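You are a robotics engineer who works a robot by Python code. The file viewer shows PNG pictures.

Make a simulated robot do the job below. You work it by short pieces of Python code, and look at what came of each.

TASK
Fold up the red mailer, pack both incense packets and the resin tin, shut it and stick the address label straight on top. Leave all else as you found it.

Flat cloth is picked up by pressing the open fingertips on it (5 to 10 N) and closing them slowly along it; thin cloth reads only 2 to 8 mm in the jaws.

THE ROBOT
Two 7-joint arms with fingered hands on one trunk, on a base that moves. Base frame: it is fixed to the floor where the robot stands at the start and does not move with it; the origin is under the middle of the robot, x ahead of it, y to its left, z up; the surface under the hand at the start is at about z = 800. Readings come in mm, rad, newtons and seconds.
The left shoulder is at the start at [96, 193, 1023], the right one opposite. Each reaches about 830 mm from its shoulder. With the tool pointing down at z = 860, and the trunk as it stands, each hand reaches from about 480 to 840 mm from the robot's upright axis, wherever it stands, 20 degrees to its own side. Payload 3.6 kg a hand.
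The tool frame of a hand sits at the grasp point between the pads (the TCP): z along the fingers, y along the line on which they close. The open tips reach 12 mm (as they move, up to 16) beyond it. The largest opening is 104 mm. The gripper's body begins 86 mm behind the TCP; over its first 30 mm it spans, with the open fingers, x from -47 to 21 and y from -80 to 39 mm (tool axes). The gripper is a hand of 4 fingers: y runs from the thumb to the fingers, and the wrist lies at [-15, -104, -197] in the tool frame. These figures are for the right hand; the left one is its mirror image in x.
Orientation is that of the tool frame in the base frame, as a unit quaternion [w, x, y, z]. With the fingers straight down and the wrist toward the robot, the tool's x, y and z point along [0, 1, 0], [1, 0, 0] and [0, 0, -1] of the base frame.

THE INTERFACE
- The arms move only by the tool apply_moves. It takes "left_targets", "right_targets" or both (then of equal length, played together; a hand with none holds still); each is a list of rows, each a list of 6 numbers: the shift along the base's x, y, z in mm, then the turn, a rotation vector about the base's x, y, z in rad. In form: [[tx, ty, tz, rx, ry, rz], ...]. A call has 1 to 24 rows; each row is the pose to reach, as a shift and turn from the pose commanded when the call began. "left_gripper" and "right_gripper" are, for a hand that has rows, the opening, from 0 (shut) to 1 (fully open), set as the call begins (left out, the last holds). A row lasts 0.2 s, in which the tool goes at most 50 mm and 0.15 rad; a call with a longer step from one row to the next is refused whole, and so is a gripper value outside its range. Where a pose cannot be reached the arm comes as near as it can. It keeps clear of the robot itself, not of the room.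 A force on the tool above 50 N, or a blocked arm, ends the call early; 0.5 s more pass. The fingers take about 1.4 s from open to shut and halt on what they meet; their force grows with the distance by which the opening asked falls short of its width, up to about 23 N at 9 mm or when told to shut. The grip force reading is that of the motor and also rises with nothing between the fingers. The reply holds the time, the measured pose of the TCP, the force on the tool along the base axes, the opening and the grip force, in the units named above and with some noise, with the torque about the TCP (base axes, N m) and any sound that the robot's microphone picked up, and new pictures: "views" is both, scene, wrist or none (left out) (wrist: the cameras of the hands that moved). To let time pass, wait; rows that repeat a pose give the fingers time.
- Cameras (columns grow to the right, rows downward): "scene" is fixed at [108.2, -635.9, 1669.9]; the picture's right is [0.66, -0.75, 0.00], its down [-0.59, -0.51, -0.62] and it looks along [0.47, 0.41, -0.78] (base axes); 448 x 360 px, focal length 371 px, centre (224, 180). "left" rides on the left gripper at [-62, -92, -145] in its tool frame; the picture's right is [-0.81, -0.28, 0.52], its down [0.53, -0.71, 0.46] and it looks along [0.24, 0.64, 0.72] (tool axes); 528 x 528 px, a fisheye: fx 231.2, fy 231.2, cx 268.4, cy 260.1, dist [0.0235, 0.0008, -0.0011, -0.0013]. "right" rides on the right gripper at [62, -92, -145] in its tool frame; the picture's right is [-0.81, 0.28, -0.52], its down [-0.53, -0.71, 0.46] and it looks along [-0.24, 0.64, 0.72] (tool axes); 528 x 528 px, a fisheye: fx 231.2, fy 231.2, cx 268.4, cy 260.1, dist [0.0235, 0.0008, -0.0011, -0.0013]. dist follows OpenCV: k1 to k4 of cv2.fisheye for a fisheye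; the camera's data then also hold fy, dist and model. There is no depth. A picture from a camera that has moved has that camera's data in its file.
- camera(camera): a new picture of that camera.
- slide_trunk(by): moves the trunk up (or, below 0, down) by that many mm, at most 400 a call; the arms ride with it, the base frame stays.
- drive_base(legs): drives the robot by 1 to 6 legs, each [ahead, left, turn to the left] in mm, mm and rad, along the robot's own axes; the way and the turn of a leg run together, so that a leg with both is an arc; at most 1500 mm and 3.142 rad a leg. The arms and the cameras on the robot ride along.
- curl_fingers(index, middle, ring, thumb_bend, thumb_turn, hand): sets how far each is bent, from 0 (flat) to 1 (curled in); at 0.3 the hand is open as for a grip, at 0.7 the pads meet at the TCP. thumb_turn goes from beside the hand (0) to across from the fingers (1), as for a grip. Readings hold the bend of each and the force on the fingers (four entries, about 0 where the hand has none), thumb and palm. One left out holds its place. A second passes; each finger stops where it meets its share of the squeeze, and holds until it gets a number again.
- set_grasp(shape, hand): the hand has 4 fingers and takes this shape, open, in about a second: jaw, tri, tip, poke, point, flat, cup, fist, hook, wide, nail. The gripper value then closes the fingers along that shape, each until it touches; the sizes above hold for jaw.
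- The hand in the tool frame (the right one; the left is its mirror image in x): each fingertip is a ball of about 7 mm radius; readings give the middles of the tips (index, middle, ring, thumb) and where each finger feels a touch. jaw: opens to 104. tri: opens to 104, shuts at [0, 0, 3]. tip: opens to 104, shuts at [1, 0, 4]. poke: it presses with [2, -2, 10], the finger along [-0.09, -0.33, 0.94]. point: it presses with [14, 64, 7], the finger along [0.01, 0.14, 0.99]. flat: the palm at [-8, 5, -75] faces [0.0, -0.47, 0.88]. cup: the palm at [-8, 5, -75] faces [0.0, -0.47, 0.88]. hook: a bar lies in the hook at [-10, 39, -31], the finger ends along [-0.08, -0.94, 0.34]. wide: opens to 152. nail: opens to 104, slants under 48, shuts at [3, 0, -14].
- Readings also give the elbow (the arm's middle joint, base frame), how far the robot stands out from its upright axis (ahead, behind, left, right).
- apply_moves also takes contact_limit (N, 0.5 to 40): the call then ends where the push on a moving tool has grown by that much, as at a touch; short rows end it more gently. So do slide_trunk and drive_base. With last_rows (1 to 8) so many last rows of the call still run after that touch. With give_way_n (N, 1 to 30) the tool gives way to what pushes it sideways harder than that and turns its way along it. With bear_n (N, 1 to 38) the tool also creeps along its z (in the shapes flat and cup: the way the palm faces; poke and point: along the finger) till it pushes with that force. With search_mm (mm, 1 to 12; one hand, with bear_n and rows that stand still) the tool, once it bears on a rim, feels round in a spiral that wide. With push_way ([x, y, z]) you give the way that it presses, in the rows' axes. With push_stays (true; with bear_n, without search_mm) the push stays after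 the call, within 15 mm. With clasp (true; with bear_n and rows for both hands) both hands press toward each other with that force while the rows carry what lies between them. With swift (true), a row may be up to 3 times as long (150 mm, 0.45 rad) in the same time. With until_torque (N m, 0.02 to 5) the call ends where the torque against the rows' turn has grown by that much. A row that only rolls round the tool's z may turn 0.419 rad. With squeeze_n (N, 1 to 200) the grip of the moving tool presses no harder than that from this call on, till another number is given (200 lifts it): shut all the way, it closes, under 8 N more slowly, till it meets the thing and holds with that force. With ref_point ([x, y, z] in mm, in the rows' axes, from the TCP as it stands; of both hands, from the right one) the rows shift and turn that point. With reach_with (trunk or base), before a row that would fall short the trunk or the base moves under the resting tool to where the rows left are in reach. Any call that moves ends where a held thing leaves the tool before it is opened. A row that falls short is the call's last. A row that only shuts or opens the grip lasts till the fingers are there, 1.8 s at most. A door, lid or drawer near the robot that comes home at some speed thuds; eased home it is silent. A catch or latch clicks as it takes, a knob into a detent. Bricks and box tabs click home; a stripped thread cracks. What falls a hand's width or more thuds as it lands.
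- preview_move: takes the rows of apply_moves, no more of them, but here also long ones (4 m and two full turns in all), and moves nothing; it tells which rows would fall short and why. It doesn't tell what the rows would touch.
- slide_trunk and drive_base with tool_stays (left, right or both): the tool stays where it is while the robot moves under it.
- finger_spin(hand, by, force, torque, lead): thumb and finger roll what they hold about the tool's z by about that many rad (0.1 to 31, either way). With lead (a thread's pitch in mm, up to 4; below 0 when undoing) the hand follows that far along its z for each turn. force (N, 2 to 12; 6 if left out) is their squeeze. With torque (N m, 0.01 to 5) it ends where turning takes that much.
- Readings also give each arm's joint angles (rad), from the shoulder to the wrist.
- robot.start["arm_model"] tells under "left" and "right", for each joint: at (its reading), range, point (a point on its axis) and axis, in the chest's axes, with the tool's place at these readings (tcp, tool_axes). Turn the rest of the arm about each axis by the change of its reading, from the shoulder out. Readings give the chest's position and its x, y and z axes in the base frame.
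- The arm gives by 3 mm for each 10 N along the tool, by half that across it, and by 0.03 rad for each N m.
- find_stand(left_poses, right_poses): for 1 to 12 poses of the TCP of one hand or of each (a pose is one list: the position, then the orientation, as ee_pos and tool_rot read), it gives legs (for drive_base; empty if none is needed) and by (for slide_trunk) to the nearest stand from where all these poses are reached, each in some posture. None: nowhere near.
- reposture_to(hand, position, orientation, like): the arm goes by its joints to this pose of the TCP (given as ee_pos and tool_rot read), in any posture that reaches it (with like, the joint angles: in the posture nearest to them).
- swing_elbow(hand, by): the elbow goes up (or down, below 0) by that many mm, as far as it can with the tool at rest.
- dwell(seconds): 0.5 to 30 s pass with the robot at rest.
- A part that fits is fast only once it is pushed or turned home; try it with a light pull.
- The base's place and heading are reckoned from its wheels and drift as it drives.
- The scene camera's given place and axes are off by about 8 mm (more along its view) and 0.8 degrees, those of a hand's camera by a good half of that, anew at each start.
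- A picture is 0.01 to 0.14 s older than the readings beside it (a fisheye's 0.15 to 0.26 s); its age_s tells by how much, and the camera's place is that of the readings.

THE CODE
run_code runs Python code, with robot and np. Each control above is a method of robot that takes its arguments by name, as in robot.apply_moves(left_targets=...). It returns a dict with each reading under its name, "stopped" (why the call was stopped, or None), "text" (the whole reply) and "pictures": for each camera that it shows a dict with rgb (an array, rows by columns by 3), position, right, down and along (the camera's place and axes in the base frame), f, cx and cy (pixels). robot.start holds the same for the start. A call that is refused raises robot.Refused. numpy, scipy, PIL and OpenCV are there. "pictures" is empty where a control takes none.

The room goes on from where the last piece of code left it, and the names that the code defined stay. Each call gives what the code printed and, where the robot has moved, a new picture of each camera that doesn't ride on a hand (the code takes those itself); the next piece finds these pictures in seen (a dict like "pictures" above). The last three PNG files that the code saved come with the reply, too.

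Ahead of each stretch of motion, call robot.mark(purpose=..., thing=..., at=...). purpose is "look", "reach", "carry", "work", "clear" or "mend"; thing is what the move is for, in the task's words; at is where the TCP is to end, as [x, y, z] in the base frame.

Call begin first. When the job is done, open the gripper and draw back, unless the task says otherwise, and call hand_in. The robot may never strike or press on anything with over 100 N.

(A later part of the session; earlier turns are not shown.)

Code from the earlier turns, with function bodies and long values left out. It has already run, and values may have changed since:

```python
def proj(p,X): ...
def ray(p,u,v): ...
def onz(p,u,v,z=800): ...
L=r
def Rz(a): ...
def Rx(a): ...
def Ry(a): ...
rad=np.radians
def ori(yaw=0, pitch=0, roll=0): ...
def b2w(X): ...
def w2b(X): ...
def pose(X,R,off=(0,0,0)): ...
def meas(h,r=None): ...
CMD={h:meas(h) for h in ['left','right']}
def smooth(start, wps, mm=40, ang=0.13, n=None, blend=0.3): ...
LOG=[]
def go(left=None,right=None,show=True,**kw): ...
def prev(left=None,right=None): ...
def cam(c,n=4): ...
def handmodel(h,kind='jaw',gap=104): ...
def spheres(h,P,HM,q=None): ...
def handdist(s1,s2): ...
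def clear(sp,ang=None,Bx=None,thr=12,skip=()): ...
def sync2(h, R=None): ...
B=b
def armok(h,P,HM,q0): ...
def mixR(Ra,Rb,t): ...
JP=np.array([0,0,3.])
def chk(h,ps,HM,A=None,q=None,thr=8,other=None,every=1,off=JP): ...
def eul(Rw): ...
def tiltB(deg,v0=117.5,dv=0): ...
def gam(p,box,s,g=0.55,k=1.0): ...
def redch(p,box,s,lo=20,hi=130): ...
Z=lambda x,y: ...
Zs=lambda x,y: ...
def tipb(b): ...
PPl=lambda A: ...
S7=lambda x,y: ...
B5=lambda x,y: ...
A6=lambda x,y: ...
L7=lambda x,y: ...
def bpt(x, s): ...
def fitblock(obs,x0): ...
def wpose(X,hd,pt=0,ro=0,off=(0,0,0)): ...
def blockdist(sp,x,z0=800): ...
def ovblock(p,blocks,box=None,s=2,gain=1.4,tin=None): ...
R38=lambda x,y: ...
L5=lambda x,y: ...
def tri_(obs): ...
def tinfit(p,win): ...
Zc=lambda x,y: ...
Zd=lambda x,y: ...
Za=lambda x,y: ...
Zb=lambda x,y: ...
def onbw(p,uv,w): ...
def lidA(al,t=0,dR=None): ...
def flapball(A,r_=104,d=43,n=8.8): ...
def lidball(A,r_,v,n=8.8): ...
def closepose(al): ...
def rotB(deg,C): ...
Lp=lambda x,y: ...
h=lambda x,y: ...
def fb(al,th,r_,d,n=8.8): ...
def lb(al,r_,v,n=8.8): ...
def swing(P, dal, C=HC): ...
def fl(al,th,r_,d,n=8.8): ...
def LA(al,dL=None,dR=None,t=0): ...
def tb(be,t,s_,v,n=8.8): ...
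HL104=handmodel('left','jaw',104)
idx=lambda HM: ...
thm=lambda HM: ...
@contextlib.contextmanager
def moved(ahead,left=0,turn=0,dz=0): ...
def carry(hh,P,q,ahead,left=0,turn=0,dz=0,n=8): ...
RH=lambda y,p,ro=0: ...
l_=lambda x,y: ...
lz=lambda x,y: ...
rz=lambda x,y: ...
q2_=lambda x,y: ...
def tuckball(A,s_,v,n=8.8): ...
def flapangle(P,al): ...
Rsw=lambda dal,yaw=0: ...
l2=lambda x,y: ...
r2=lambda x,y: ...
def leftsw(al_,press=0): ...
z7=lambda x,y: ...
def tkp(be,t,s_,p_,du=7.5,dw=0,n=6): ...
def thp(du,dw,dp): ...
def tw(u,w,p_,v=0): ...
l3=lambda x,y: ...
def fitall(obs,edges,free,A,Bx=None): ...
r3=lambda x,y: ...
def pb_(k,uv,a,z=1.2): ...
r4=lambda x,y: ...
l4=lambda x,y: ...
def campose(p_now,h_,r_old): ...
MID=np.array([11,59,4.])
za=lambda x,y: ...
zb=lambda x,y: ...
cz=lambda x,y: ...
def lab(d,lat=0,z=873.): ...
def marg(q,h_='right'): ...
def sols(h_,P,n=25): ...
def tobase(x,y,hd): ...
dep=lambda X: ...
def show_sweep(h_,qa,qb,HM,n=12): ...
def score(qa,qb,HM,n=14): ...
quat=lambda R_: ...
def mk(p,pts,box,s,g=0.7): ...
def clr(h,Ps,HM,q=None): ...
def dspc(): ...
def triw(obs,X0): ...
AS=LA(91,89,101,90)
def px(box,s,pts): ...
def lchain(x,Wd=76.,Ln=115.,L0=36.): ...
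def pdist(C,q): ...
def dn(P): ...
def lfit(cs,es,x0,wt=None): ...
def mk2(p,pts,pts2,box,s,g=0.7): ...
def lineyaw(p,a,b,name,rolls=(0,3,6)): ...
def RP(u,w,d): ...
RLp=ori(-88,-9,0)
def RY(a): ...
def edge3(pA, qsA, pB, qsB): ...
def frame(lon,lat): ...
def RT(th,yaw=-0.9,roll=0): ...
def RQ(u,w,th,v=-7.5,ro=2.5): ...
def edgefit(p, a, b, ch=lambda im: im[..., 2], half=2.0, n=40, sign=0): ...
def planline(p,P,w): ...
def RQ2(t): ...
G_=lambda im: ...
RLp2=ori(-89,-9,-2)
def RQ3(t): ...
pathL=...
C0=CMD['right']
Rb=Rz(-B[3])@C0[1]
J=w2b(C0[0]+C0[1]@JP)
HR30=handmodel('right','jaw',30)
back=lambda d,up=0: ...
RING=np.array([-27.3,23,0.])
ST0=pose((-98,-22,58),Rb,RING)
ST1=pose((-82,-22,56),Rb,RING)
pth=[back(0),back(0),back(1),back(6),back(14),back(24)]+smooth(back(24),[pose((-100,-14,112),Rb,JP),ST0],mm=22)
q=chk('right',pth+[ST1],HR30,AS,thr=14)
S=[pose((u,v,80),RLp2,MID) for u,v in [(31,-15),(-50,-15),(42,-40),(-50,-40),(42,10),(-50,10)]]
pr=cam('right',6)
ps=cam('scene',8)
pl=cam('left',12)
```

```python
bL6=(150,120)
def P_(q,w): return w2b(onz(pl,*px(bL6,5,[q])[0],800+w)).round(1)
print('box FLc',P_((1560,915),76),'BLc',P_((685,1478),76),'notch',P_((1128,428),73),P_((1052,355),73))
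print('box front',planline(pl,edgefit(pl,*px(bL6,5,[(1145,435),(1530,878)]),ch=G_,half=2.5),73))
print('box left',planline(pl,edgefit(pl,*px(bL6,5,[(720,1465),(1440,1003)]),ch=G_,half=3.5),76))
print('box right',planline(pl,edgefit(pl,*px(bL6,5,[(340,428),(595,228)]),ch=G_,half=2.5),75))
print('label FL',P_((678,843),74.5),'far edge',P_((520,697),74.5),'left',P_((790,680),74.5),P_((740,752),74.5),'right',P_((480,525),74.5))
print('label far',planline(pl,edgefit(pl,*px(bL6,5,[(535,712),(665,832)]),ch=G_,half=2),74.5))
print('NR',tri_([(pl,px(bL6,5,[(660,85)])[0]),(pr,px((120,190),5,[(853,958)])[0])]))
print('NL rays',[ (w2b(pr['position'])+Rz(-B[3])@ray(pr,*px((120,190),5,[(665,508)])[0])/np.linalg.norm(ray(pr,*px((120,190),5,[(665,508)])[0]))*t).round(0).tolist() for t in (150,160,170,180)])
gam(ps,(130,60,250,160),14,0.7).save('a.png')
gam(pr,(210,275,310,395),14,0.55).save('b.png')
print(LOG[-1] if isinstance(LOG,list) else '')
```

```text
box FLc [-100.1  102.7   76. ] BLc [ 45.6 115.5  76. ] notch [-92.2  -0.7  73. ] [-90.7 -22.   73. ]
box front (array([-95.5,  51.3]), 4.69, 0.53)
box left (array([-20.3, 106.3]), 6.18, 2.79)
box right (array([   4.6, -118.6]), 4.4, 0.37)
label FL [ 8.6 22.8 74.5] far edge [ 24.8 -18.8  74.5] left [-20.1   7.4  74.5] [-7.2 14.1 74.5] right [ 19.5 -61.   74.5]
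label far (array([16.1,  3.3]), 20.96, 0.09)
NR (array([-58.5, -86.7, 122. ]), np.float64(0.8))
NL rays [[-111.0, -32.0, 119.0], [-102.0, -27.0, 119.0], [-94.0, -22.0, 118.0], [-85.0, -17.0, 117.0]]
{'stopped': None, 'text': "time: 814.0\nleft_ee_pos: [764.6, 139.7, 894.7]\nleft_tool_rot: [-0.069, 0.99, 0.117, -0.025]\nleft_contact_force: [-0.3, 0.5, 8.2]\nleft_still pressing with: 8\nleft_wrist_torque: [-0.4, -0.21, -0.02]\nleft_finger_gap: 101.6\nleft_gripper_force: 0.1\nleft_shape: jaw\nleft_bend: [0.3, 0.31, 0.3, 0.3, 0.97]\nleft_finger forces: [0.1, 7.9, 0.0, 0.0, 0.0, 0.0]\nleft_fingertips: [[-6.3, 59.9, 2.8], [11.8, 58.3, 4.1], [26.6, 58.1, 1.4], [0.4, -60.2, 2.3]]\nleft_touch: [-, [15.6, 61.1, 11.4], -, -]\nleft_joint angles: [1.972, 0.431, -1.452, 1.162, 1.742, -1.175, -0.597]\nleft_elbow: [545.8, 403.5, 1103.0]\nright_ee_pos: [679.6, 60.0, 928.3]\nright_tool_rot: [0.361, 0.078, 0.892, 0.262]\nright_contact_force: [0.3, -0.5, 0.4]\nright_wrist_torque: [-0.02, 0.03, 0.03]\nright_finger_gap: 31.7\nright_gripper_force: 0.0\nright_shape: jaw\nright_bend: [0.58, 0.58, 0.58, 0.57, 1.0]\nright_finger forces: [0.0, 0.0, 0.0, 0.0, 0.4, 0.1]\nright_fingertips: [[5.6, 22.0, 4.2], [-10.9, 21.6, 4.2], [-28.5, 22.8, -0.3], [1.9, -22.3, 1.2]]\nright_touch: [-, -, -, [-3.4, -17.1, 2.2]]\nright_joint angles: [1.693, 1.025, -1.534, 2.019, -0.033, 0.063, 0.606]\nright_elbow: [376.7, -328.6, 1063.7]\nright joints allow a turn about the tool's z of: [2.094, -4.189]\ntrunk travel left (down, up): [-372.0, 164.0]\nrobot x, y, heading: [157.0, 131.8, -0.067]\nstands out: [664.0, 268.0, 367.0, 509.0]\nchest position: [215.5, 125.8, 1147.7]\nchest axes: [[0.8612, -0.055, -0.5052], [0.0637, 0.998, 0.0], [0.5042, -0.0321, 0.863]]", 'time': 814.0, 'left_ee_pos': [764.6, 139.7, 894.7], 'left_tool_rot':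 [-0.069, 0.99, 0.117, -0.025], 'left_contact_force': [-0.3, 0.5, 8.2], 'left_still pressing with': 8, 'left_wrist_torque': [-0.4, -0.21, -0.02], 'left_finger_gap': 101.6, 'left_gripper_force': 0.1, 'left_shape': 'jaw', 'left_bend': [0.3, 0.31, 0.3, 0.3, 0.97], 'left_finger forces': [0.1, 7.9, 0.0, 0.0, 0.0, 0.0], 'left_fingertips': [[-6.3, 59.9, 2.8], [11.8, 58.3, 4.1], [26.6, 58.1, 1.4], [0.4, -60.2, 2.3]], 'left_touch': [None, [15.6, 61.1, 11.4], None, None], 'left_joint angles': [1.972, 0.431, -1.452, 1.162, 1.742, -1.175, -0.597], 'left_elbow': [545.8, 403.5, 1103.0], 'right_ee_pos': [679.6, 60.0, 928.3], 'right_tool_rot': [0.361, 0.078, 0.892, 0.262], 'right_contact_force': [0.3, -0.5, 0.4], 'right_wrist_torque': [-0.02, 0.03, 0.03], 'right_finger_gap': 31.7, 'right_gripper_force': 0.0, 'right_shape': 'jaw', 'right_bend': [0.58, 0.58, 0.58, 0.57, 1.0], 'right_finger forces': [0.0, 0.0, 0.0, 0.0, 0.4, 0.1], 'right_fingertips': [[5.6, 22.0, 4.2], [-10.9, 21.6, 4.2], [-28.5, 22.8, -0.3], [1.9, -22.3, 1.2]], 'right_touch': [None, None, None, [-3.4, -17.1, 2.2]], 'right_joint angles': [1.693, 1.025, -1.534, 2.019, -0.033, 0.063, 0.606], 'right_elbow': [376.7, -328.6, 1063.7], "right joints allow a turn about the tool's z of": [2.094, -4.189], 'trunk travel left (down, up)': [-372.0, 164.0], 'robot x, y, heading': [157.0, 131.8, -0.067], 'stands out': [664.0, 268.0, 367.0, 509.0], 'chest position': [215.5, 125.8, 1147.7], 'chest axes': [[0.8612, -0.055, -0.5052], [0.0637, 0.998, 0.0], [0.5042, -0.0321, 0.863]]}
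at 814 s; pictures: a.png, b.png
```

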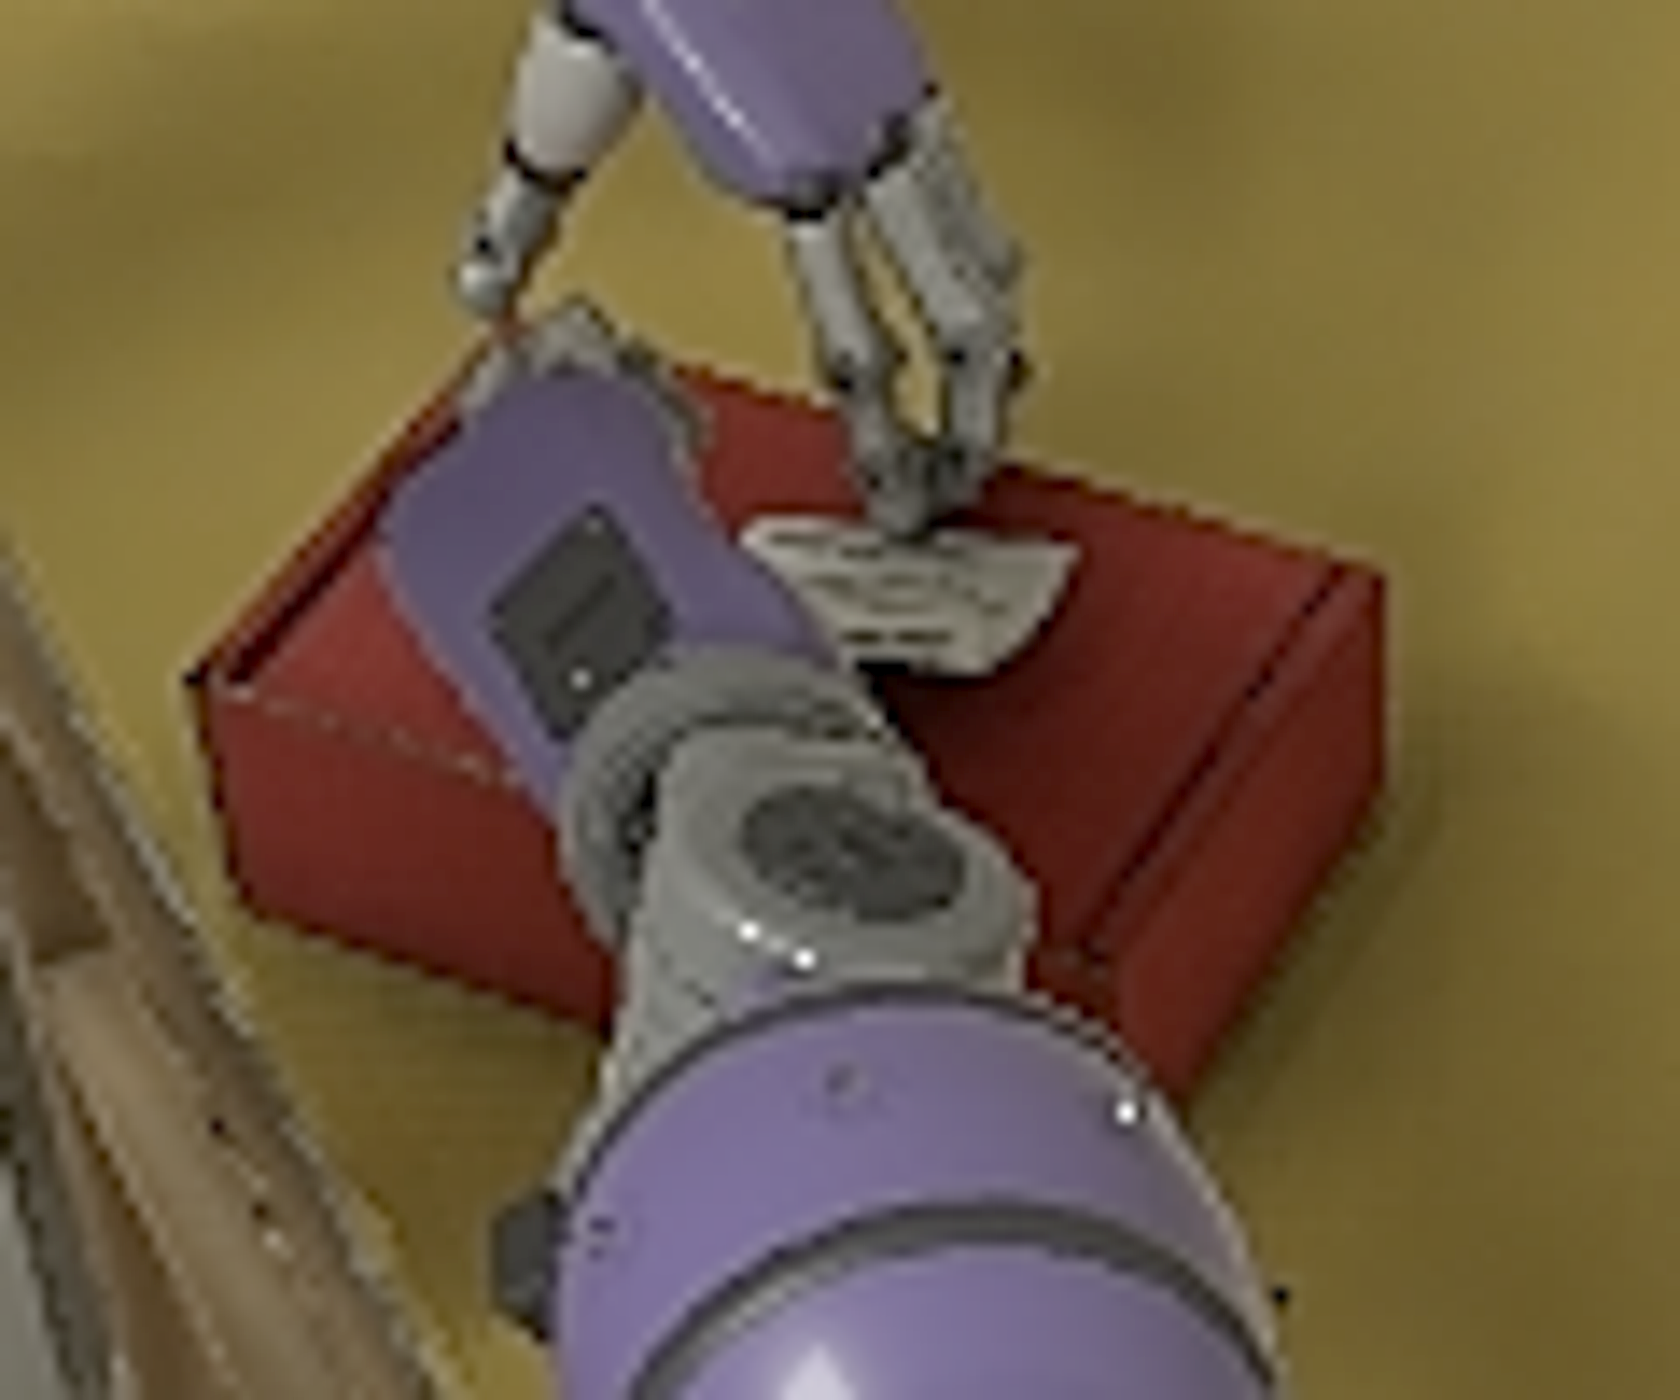

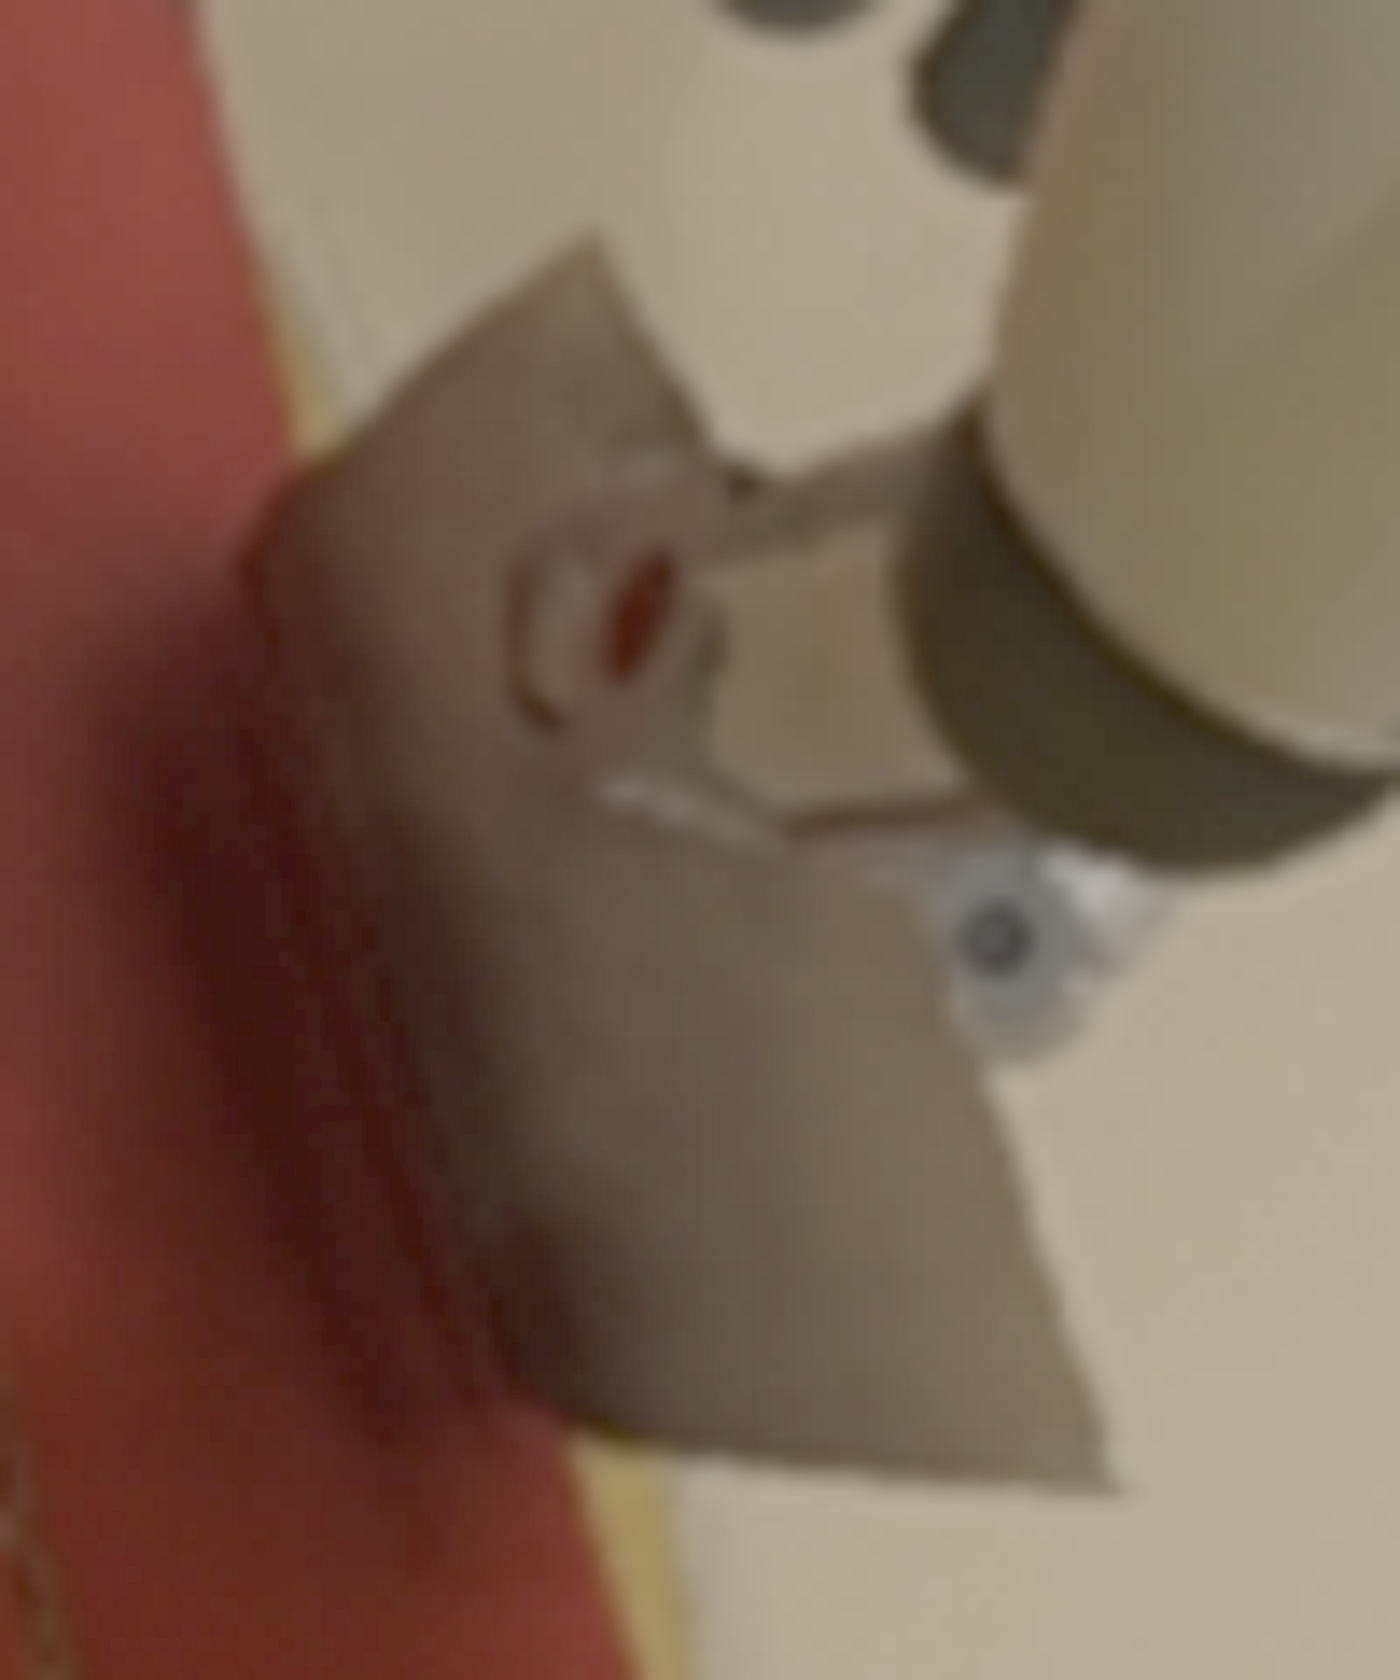

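```python
Bold=B.copy()
def setB(du,dv,dyaw):
    c=b2w((du,dv,0)); B[0],B[1]=c[0],c[1]; B[3]+=rad(dyaw)
setB(-17.0,-5.5,4.6)
print(B)
print('box FLc',P_((1560,915),76),'BLc',P_((685,1478),76),'notch',P_((1128,428),73),P_((1052,355),73))
print('box front',planline(pl,edgefit(pl,*px(bL6,5,[(1145,435),(1530,878)]),ch=G_,half=2.5),73))
print('box right',planline(pl,edgefit(pl,*px(bL6,5,[(340,428),(595,228)]),ch=G_,half=2.5),75))
def edge4(pA,qsA,pB,qsB,ws=np.arange(65,160,0.25)):
    C=np.array(qsB); out=[]
    for q in qsA:
        ds=[pdist(C,proj(pB,onz(pA,*q,800+w))) for w in ws]; i=int(np.argmin(np.abs(ds))); out.append(w2b(onz(pA,*q,800+ws[i])).round(1).tolist()+[round(float(ds[i]),1)])
    return out
bR7=(210,275)
print('NR',tri_([(pl,px(bL6,5,[(660,85)])[0]),(pr,px(bR7,14,[(1130,1493)])[0])]))
print('right',edge4(pl,px(bL6,5,[(635,150),(610,212),(575,305),(545,392),(520,455),(480,525)]),pr,px(bR7,14,[(1130,1493),(850,1465),(640,1443),(560,1420),(500,1385)])))
print('left',edge4(pl,px(bL6,5,[(990,290),(950,365),(910,432),(875,495),(835,585),(790,680),(740,752)]),pr,px(bR7,14,[(595,228),(470,325),(345,430),(285,490),(240,560)])))
C0=CMD['right']; Rb=Rz(-B[3])@C0[1]; BP=np.array([-3.4,-17.1,2.2]); print('bond',w2b(C0[0]+C0[1]@BP),w2b(meas('right')[0]+meas('right')[1]@BP))
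for nm,a,b in [('barcode',(865,383),(640,275)),('text4',(825,525),(620,400)),('order',(755,655),(555,515))]:
    lineyaw(pl,*px(bL6,5,[a,b]),nm,(-6,-3,0,3))
lineyaw(pr,*px(bR7,14,[(595,228),(1130,1493)]),'R near edge',(-8,-6,-4,-2,0))
gam(pl,(240,130,360,295),11,0.8).save('a.png')
```

```text
[738.0155  86.0939 800.       0.3059]
box FLc [-74.2 114.5  76. ] BLc [ 72.1 115.6  76. ] notch [-74.6  10.8  73. ] [-74.8 -10.6  73. ]
box front (array([-73.7,  62.9]), 0.09, 0.53)
box right (array([  12.5, -114.5]), -0.2, 0.37)
NR (array([-47.9, -77.6, 122.1]), np.float64(0.8))
right [[-36.9, -74.1, 114.5, -0.1], [-26.2, -70.8, 108.5, 0.1], [-10.4, -66.2, 99.0, 0.1], [4.5, -61.9, 89.5, -0.1], [15.9, -57.9, 83.8, 0.2], [31.0, -54.3, 78.5, 0.0]]
left [[-67.1, -12.5, 95.5, 2.1], [-53.4, -6.6, 93.0, 1.8], [-41.2, -1.8, 91.0, 1.0], [-30.5, 2.8, 89.0, 0.8], [-16.8, 10.0, 85.5, 2.0], [-2.3, 17.5, 82.2, 2.8], [10.7, 21.8, 80.2, 1.5]]
bond [-60.7867 -24.041  119.5148] [-63.3977 -22.8174 120.0748]
barcode [-0.87 -0.26  0.41] [19.5, 18.2, 16.8, 15.5]
text4 [-0.92 -0.27  0.27] [18.2, 17.4, 16.5, 15.7]
order [-0.94 -0.3   0.14] [18.7, 18.3, 17.8, 17.4]
R near edge [-0.03 -0.08 -1.  ] [-16.9, -16.9, 19.4, 49.4, 73.1]
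at 814 s; pictures: a.png
```

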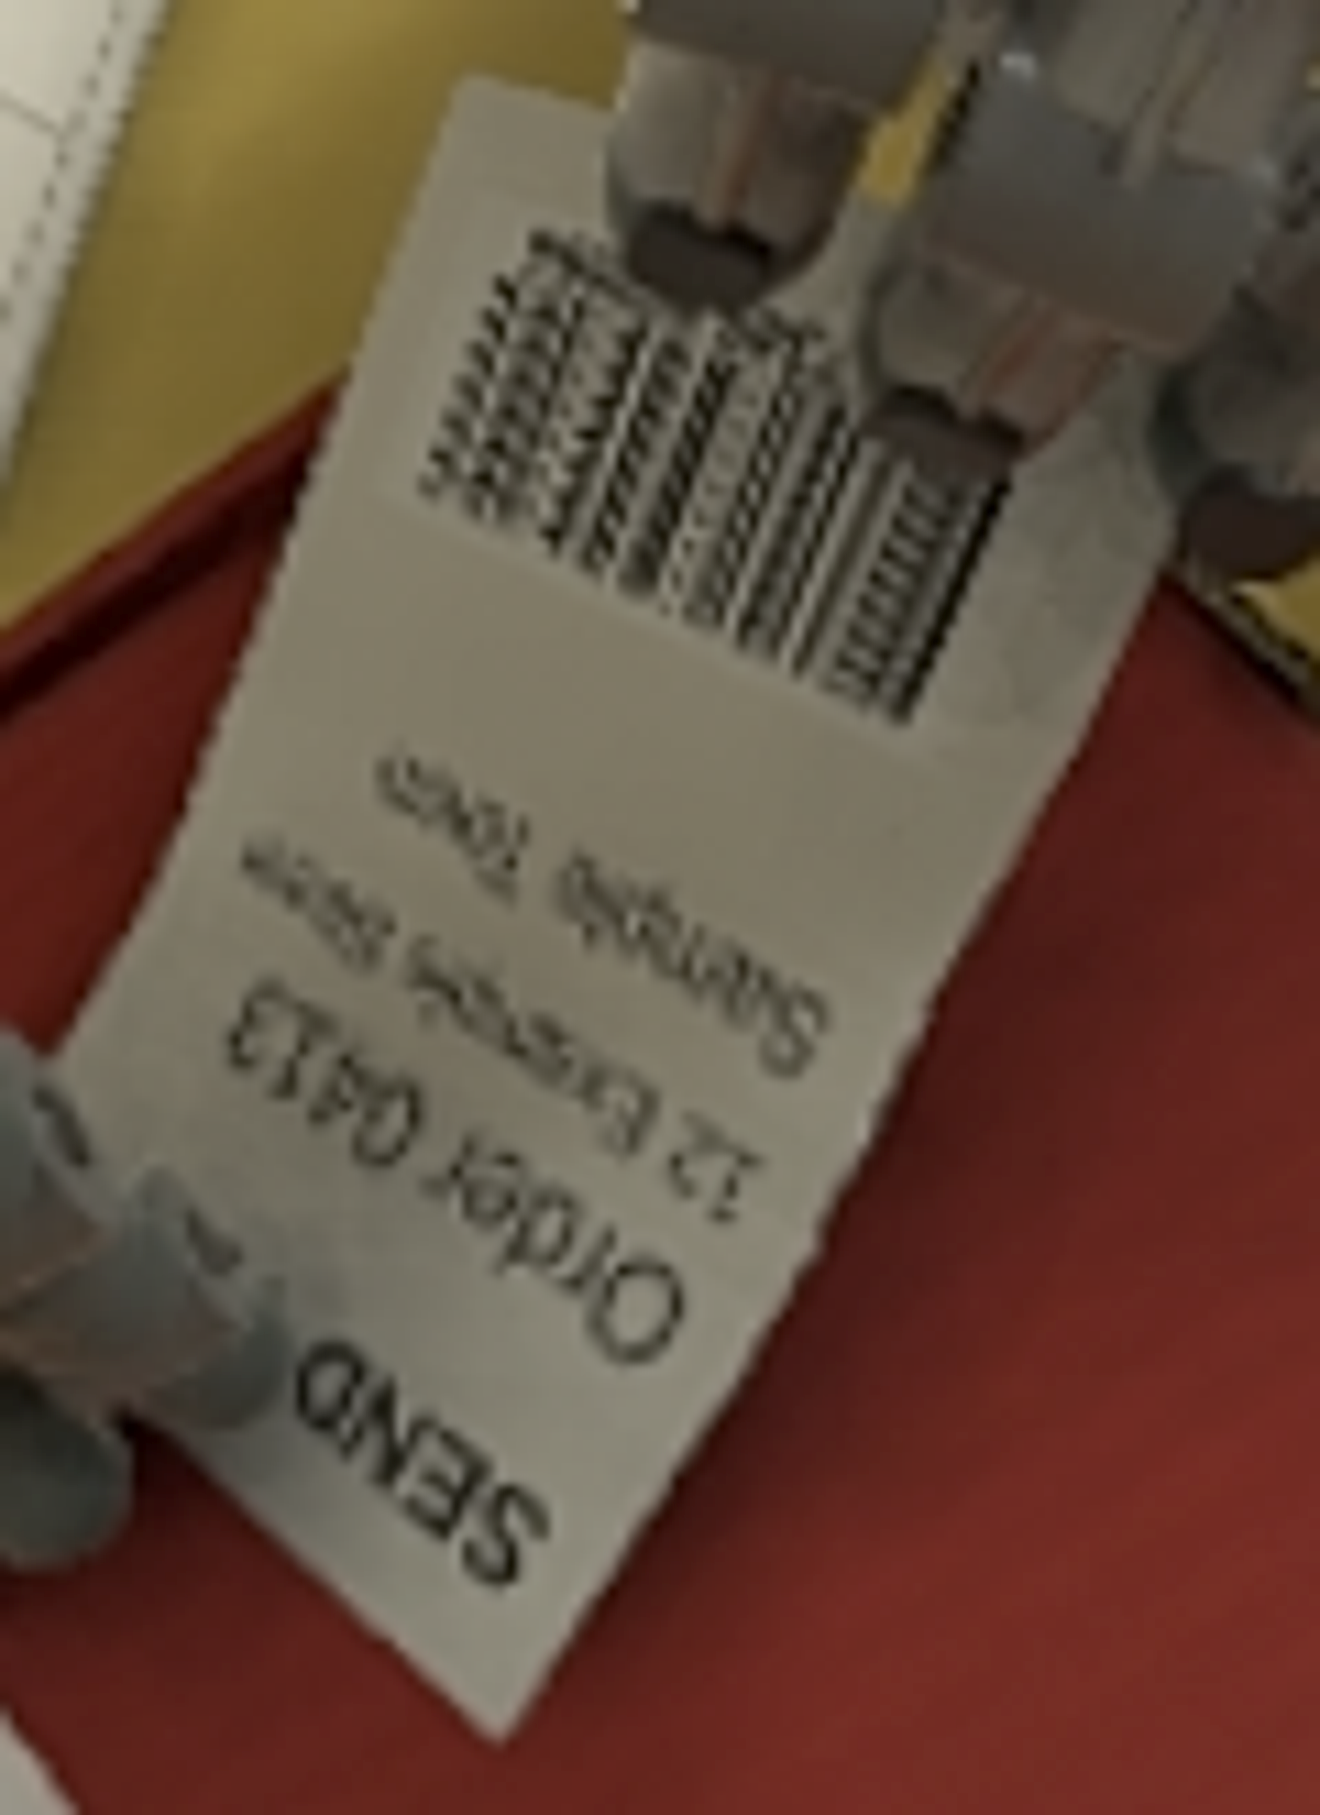

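```python
C0=CMD['right']; Rb=Rz(-B[3])@C0[1]
lat=np.array([-np.sin(rad(18)),np.cos(rad(18)),np.sin(rad(-4))]); F1=frame((37.5,11.4,-23.1),lat); TT2=Rb.T@F1
print('tile pitch',np.degrees(np.arcsin(-F1[2,0])).round(1)); print(TT2.round(2))
bond0=w2b(C0[0]+C0[1]@BP); nearc=np.array([-47.9,-77.6,122.1])+38*F1[:,1]
print('bond',bond0,'rel near centre',(F1.T@(bond0-nearc)).round(1),'thumb',(F1.T@(w2b(C0[0]+C0[1]@np.array([1.9,-22.3,1.2]))-nearc)).round(1))
def RB(u,v,w,th,yaw=0,ro=0): return pose((u,v,w),Rz(rad(yaw))@Rx(rad(ro))@Ry(rad(th))@TT2.T,BP)
qL=np.array(L['left_joint angles'])
for args in [(-43,2,120,30),(-44,2,108,45),(-38,2,102,60),(-34,2,104,72)]:
    P=RB(*args); q,e,_,_=armok('right',P,HR30,np.array(L['right_joint angles'])); sp=spheres('right',P,HR30,q)
    out=[]
    for X,R_ in [((31,-15,81),ori(-89,-9,-2)),((40,-15,81),ori(-110,-7,0)),((0,-15,80),ori(-89,-9,-2)),((0,-15,80),ori(-115,-7,0)),((0,-40,80),ori(-115,-7,0))]:
        PLf=pose(X,R_,MID); ql,el,_,_=armok('left',PLf,HL104,qL); out.append((handdist(sp,spheres('left',PLf,HL104,ql)),round(el)))
    print(args,'e',round(e),q.round(1),clear(sp,AS,thr=12)); print('    ',out)
```

```text
tile pitch 30.4
[[-0.07  0.73 -0.68]
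 [ 0.1   0.68  0.72]
 [ 0.99 -0.02 -0.12]]
bond [-60.7867 -24.041  119.5148] rel near centre [ 3.1 17.   3.3] thumb [ 1.2 17.3 -4. ]
(-43, 2, 120, 30) e 0 [ 1.4  0.9 -1.2  2.1 -0.1 -0.4  0.6] 
     [((15, 'ring', 'palm'), 0), ((27, 'ring', 'index'), 0), ((-8, 'ring', 'palm'), 0), ((-10, 'ring', 'index'), 0), ((6, 'ring', 'palm'), 0)]
(-44, 2, 108, 45) e 0 [ 1.9  0.8 -1.7  2.1  0.2 -0.5  0.8] 
     [((11, 'ring', 'index'), 0), ((20, 'ring', 'index'), 0), ((-12, 'ring', 'palm'), 0), ((-9, 'ring', 'palm'), 0), ((7, 'ring', 'palm'), 0)]
(-38, 2, 102, 60) e 0 [ 2.4  0.6 -2.2  2.   0.6 -0.3  0.9] 
     [((2, 'ring', 'palm'), 0), ((8, 'ring', 'index'), 0), ((-16, 'ring', 'palm'), 0), ((-16, 'ring', 'palm'), 0), ((-5, 'ring', 'palm'), 0)]
(-34, 2, 104, 72) e 0 [ 2.7  0.3 -2.6  1.8  0.9  0.   1. ] 
     [((-13, 'ring', 'palm'), 0), ((-3, 'ring', 'palm'), 0), ((-17, 'ring', 'palm'), 0), ((-14, 'middle', 'palm'), 0), ((-17, 'ring', 'palm'), 0)]
at 814 s; pictures: none, as the robot has not moved
```

```python
sync2('left',CMD['left'][1]) if False else None
mL=meas('left'); print('left cmd/meas',w2b(CMD['left'][0]).round(1),w2b(mL[0]).round(1))
C0=CMD['right']; E1=RB(-42.5,2,121,32); E2=RB(-44,2,108,45)
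pathR=[C0,C0]+smooth(C0,[E1,E2],mm=7,ang=0.07)+[E2]
RLq=ori(-100,-8,-1)
L0=CMD['left']; LU=(L0[0]+np.array([0,0,20.]),L0[1]); LH2=pose((40,-10,101),RLq,MID)
pathL=[(L0[0]+np.array([0,0,z]),L0[1]) for z in (6,13)]+smooth((L0[0]+np.array([0,0,13.]),L0[1]),[pose((46,-12,106),ori(-96,-9,-2),MID),LH2],n=len(pathR)-3)+[LH2]
print(len(pathR),len(pathL))
qR=np.array(L['right_joint angles']); qL=np.array(L['left_joint angles'])
for a,b in list(zip(pathL,pathR))[::2]:
    qR,e,_,_=armok('right',b,HR30,qR); qL,e2,dh,dw=armok('left',a,HL104,qL)
    sr=spheres('right',b,HR30,qR); sl=spheres('left',a,HL104,qL); print(round(e),round(e2),handdist(sr,sl),clear(sr,AS,thr=10),'|',clear(sl,AS,thr=10),round(dh),round(dw))
prev(left=pathL,right=pathR)
```

```text
left cmd/meas [40.4 46.  94.4] [41.5 43.1 94.7]
11 11
0 0 (54, 'ring', 'index')  | index-lid:7 middle-lid:5 ring-lid:8 196 247
0 0 (48, 'ring', 'index')  |  199 248
0 0 (38, 'ring', 'index')  |  202 250
0 0 (27, 'ring', 'index')  |  201 250
0 0 (21, 'ring', 'index')  |  199 249
0 0 (18, 'ring', 'index')  |  198 248
every row is in reach
left fingertips at the last pose, as now bent (base frame): [[763.0, 87.0, 896.0], [780.0, 90.0, 895.0], [796.0, 91.0, 898.0], [754.0, 204.0, 916.0]]
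right fingertips at the last pose, as now bent (base frame): [[700.0, 113.0, 920.0], [713.0, 104.0, 927.0], [723.0, 95.0, 938.0], [688.0, 71.0, 904.0]]
at 814 s; pictures: scene
```

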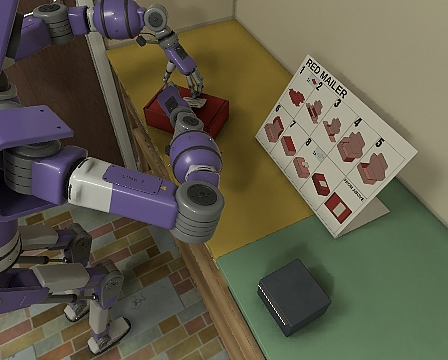

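```python
robot.mark(purpose='mend',thing='address label',at=[float(x) for x in E2[0].round(0)])
r=go(left=pathL,right=pathR)
pr=cam('right',6); ps=cam('scene',8); pl=cam('left',12)
gam(pl,(150,120,480,450),5,0.8).save('a.png')
gam(pr,(120,190,360,420),5,0.55).save('b.png')
gam(ps,(130,60,250,160),12,0.7).save('c.png')
```

```text
t=816.9 stopped=None
 left: box=[ 39.4  48.6 110.7] err=[-0.1 -0.3 -2.7] rerr=0.021 F=[0.2 0.4 0.5] T=[-0.01, -0.01, 0.01] gap=101.7 ff=[0.0, 0.1, 0.1, 0.0, 0.0, 0.0]
   tips=[[22.8, -8.1, 98.5], [39.4, -9.7, 97.3], [55.6, -12.2, 99.4], [50.1, 107.4, 118.0]] q=[1.99, 0.42, -1.43, 1.14, 1.76, -1.25, -0.7] elb=[-87. 360. 309.]
 right: box=[-39.6  17.2 116.3] err=[-2.3  1.   0.5] rerr=0.004 F=[0.3 0.  0.2] T=[0.03, 0.01, -0.01] gap=29.9 ff=[0.0, 0.0, 0.1, 0.0, 0.5, 0.0]
   tips=[[-27.1, 36.2, 120.4], [-18.6, 23.9, 127.3], [-11.4, 11.9, 138.9], [-52.8, 0.5, 103.2]] q=[1.76, 0.84, -1.54, 2.1, 0.32, -0.53, 0.56] elb=[-414. -267.  264.]
 | right_touch: [-, -, -, [-3.1, -19.1, 2.4]]
at 817 s; pictures: scene, a.png, b.png, c.png
```

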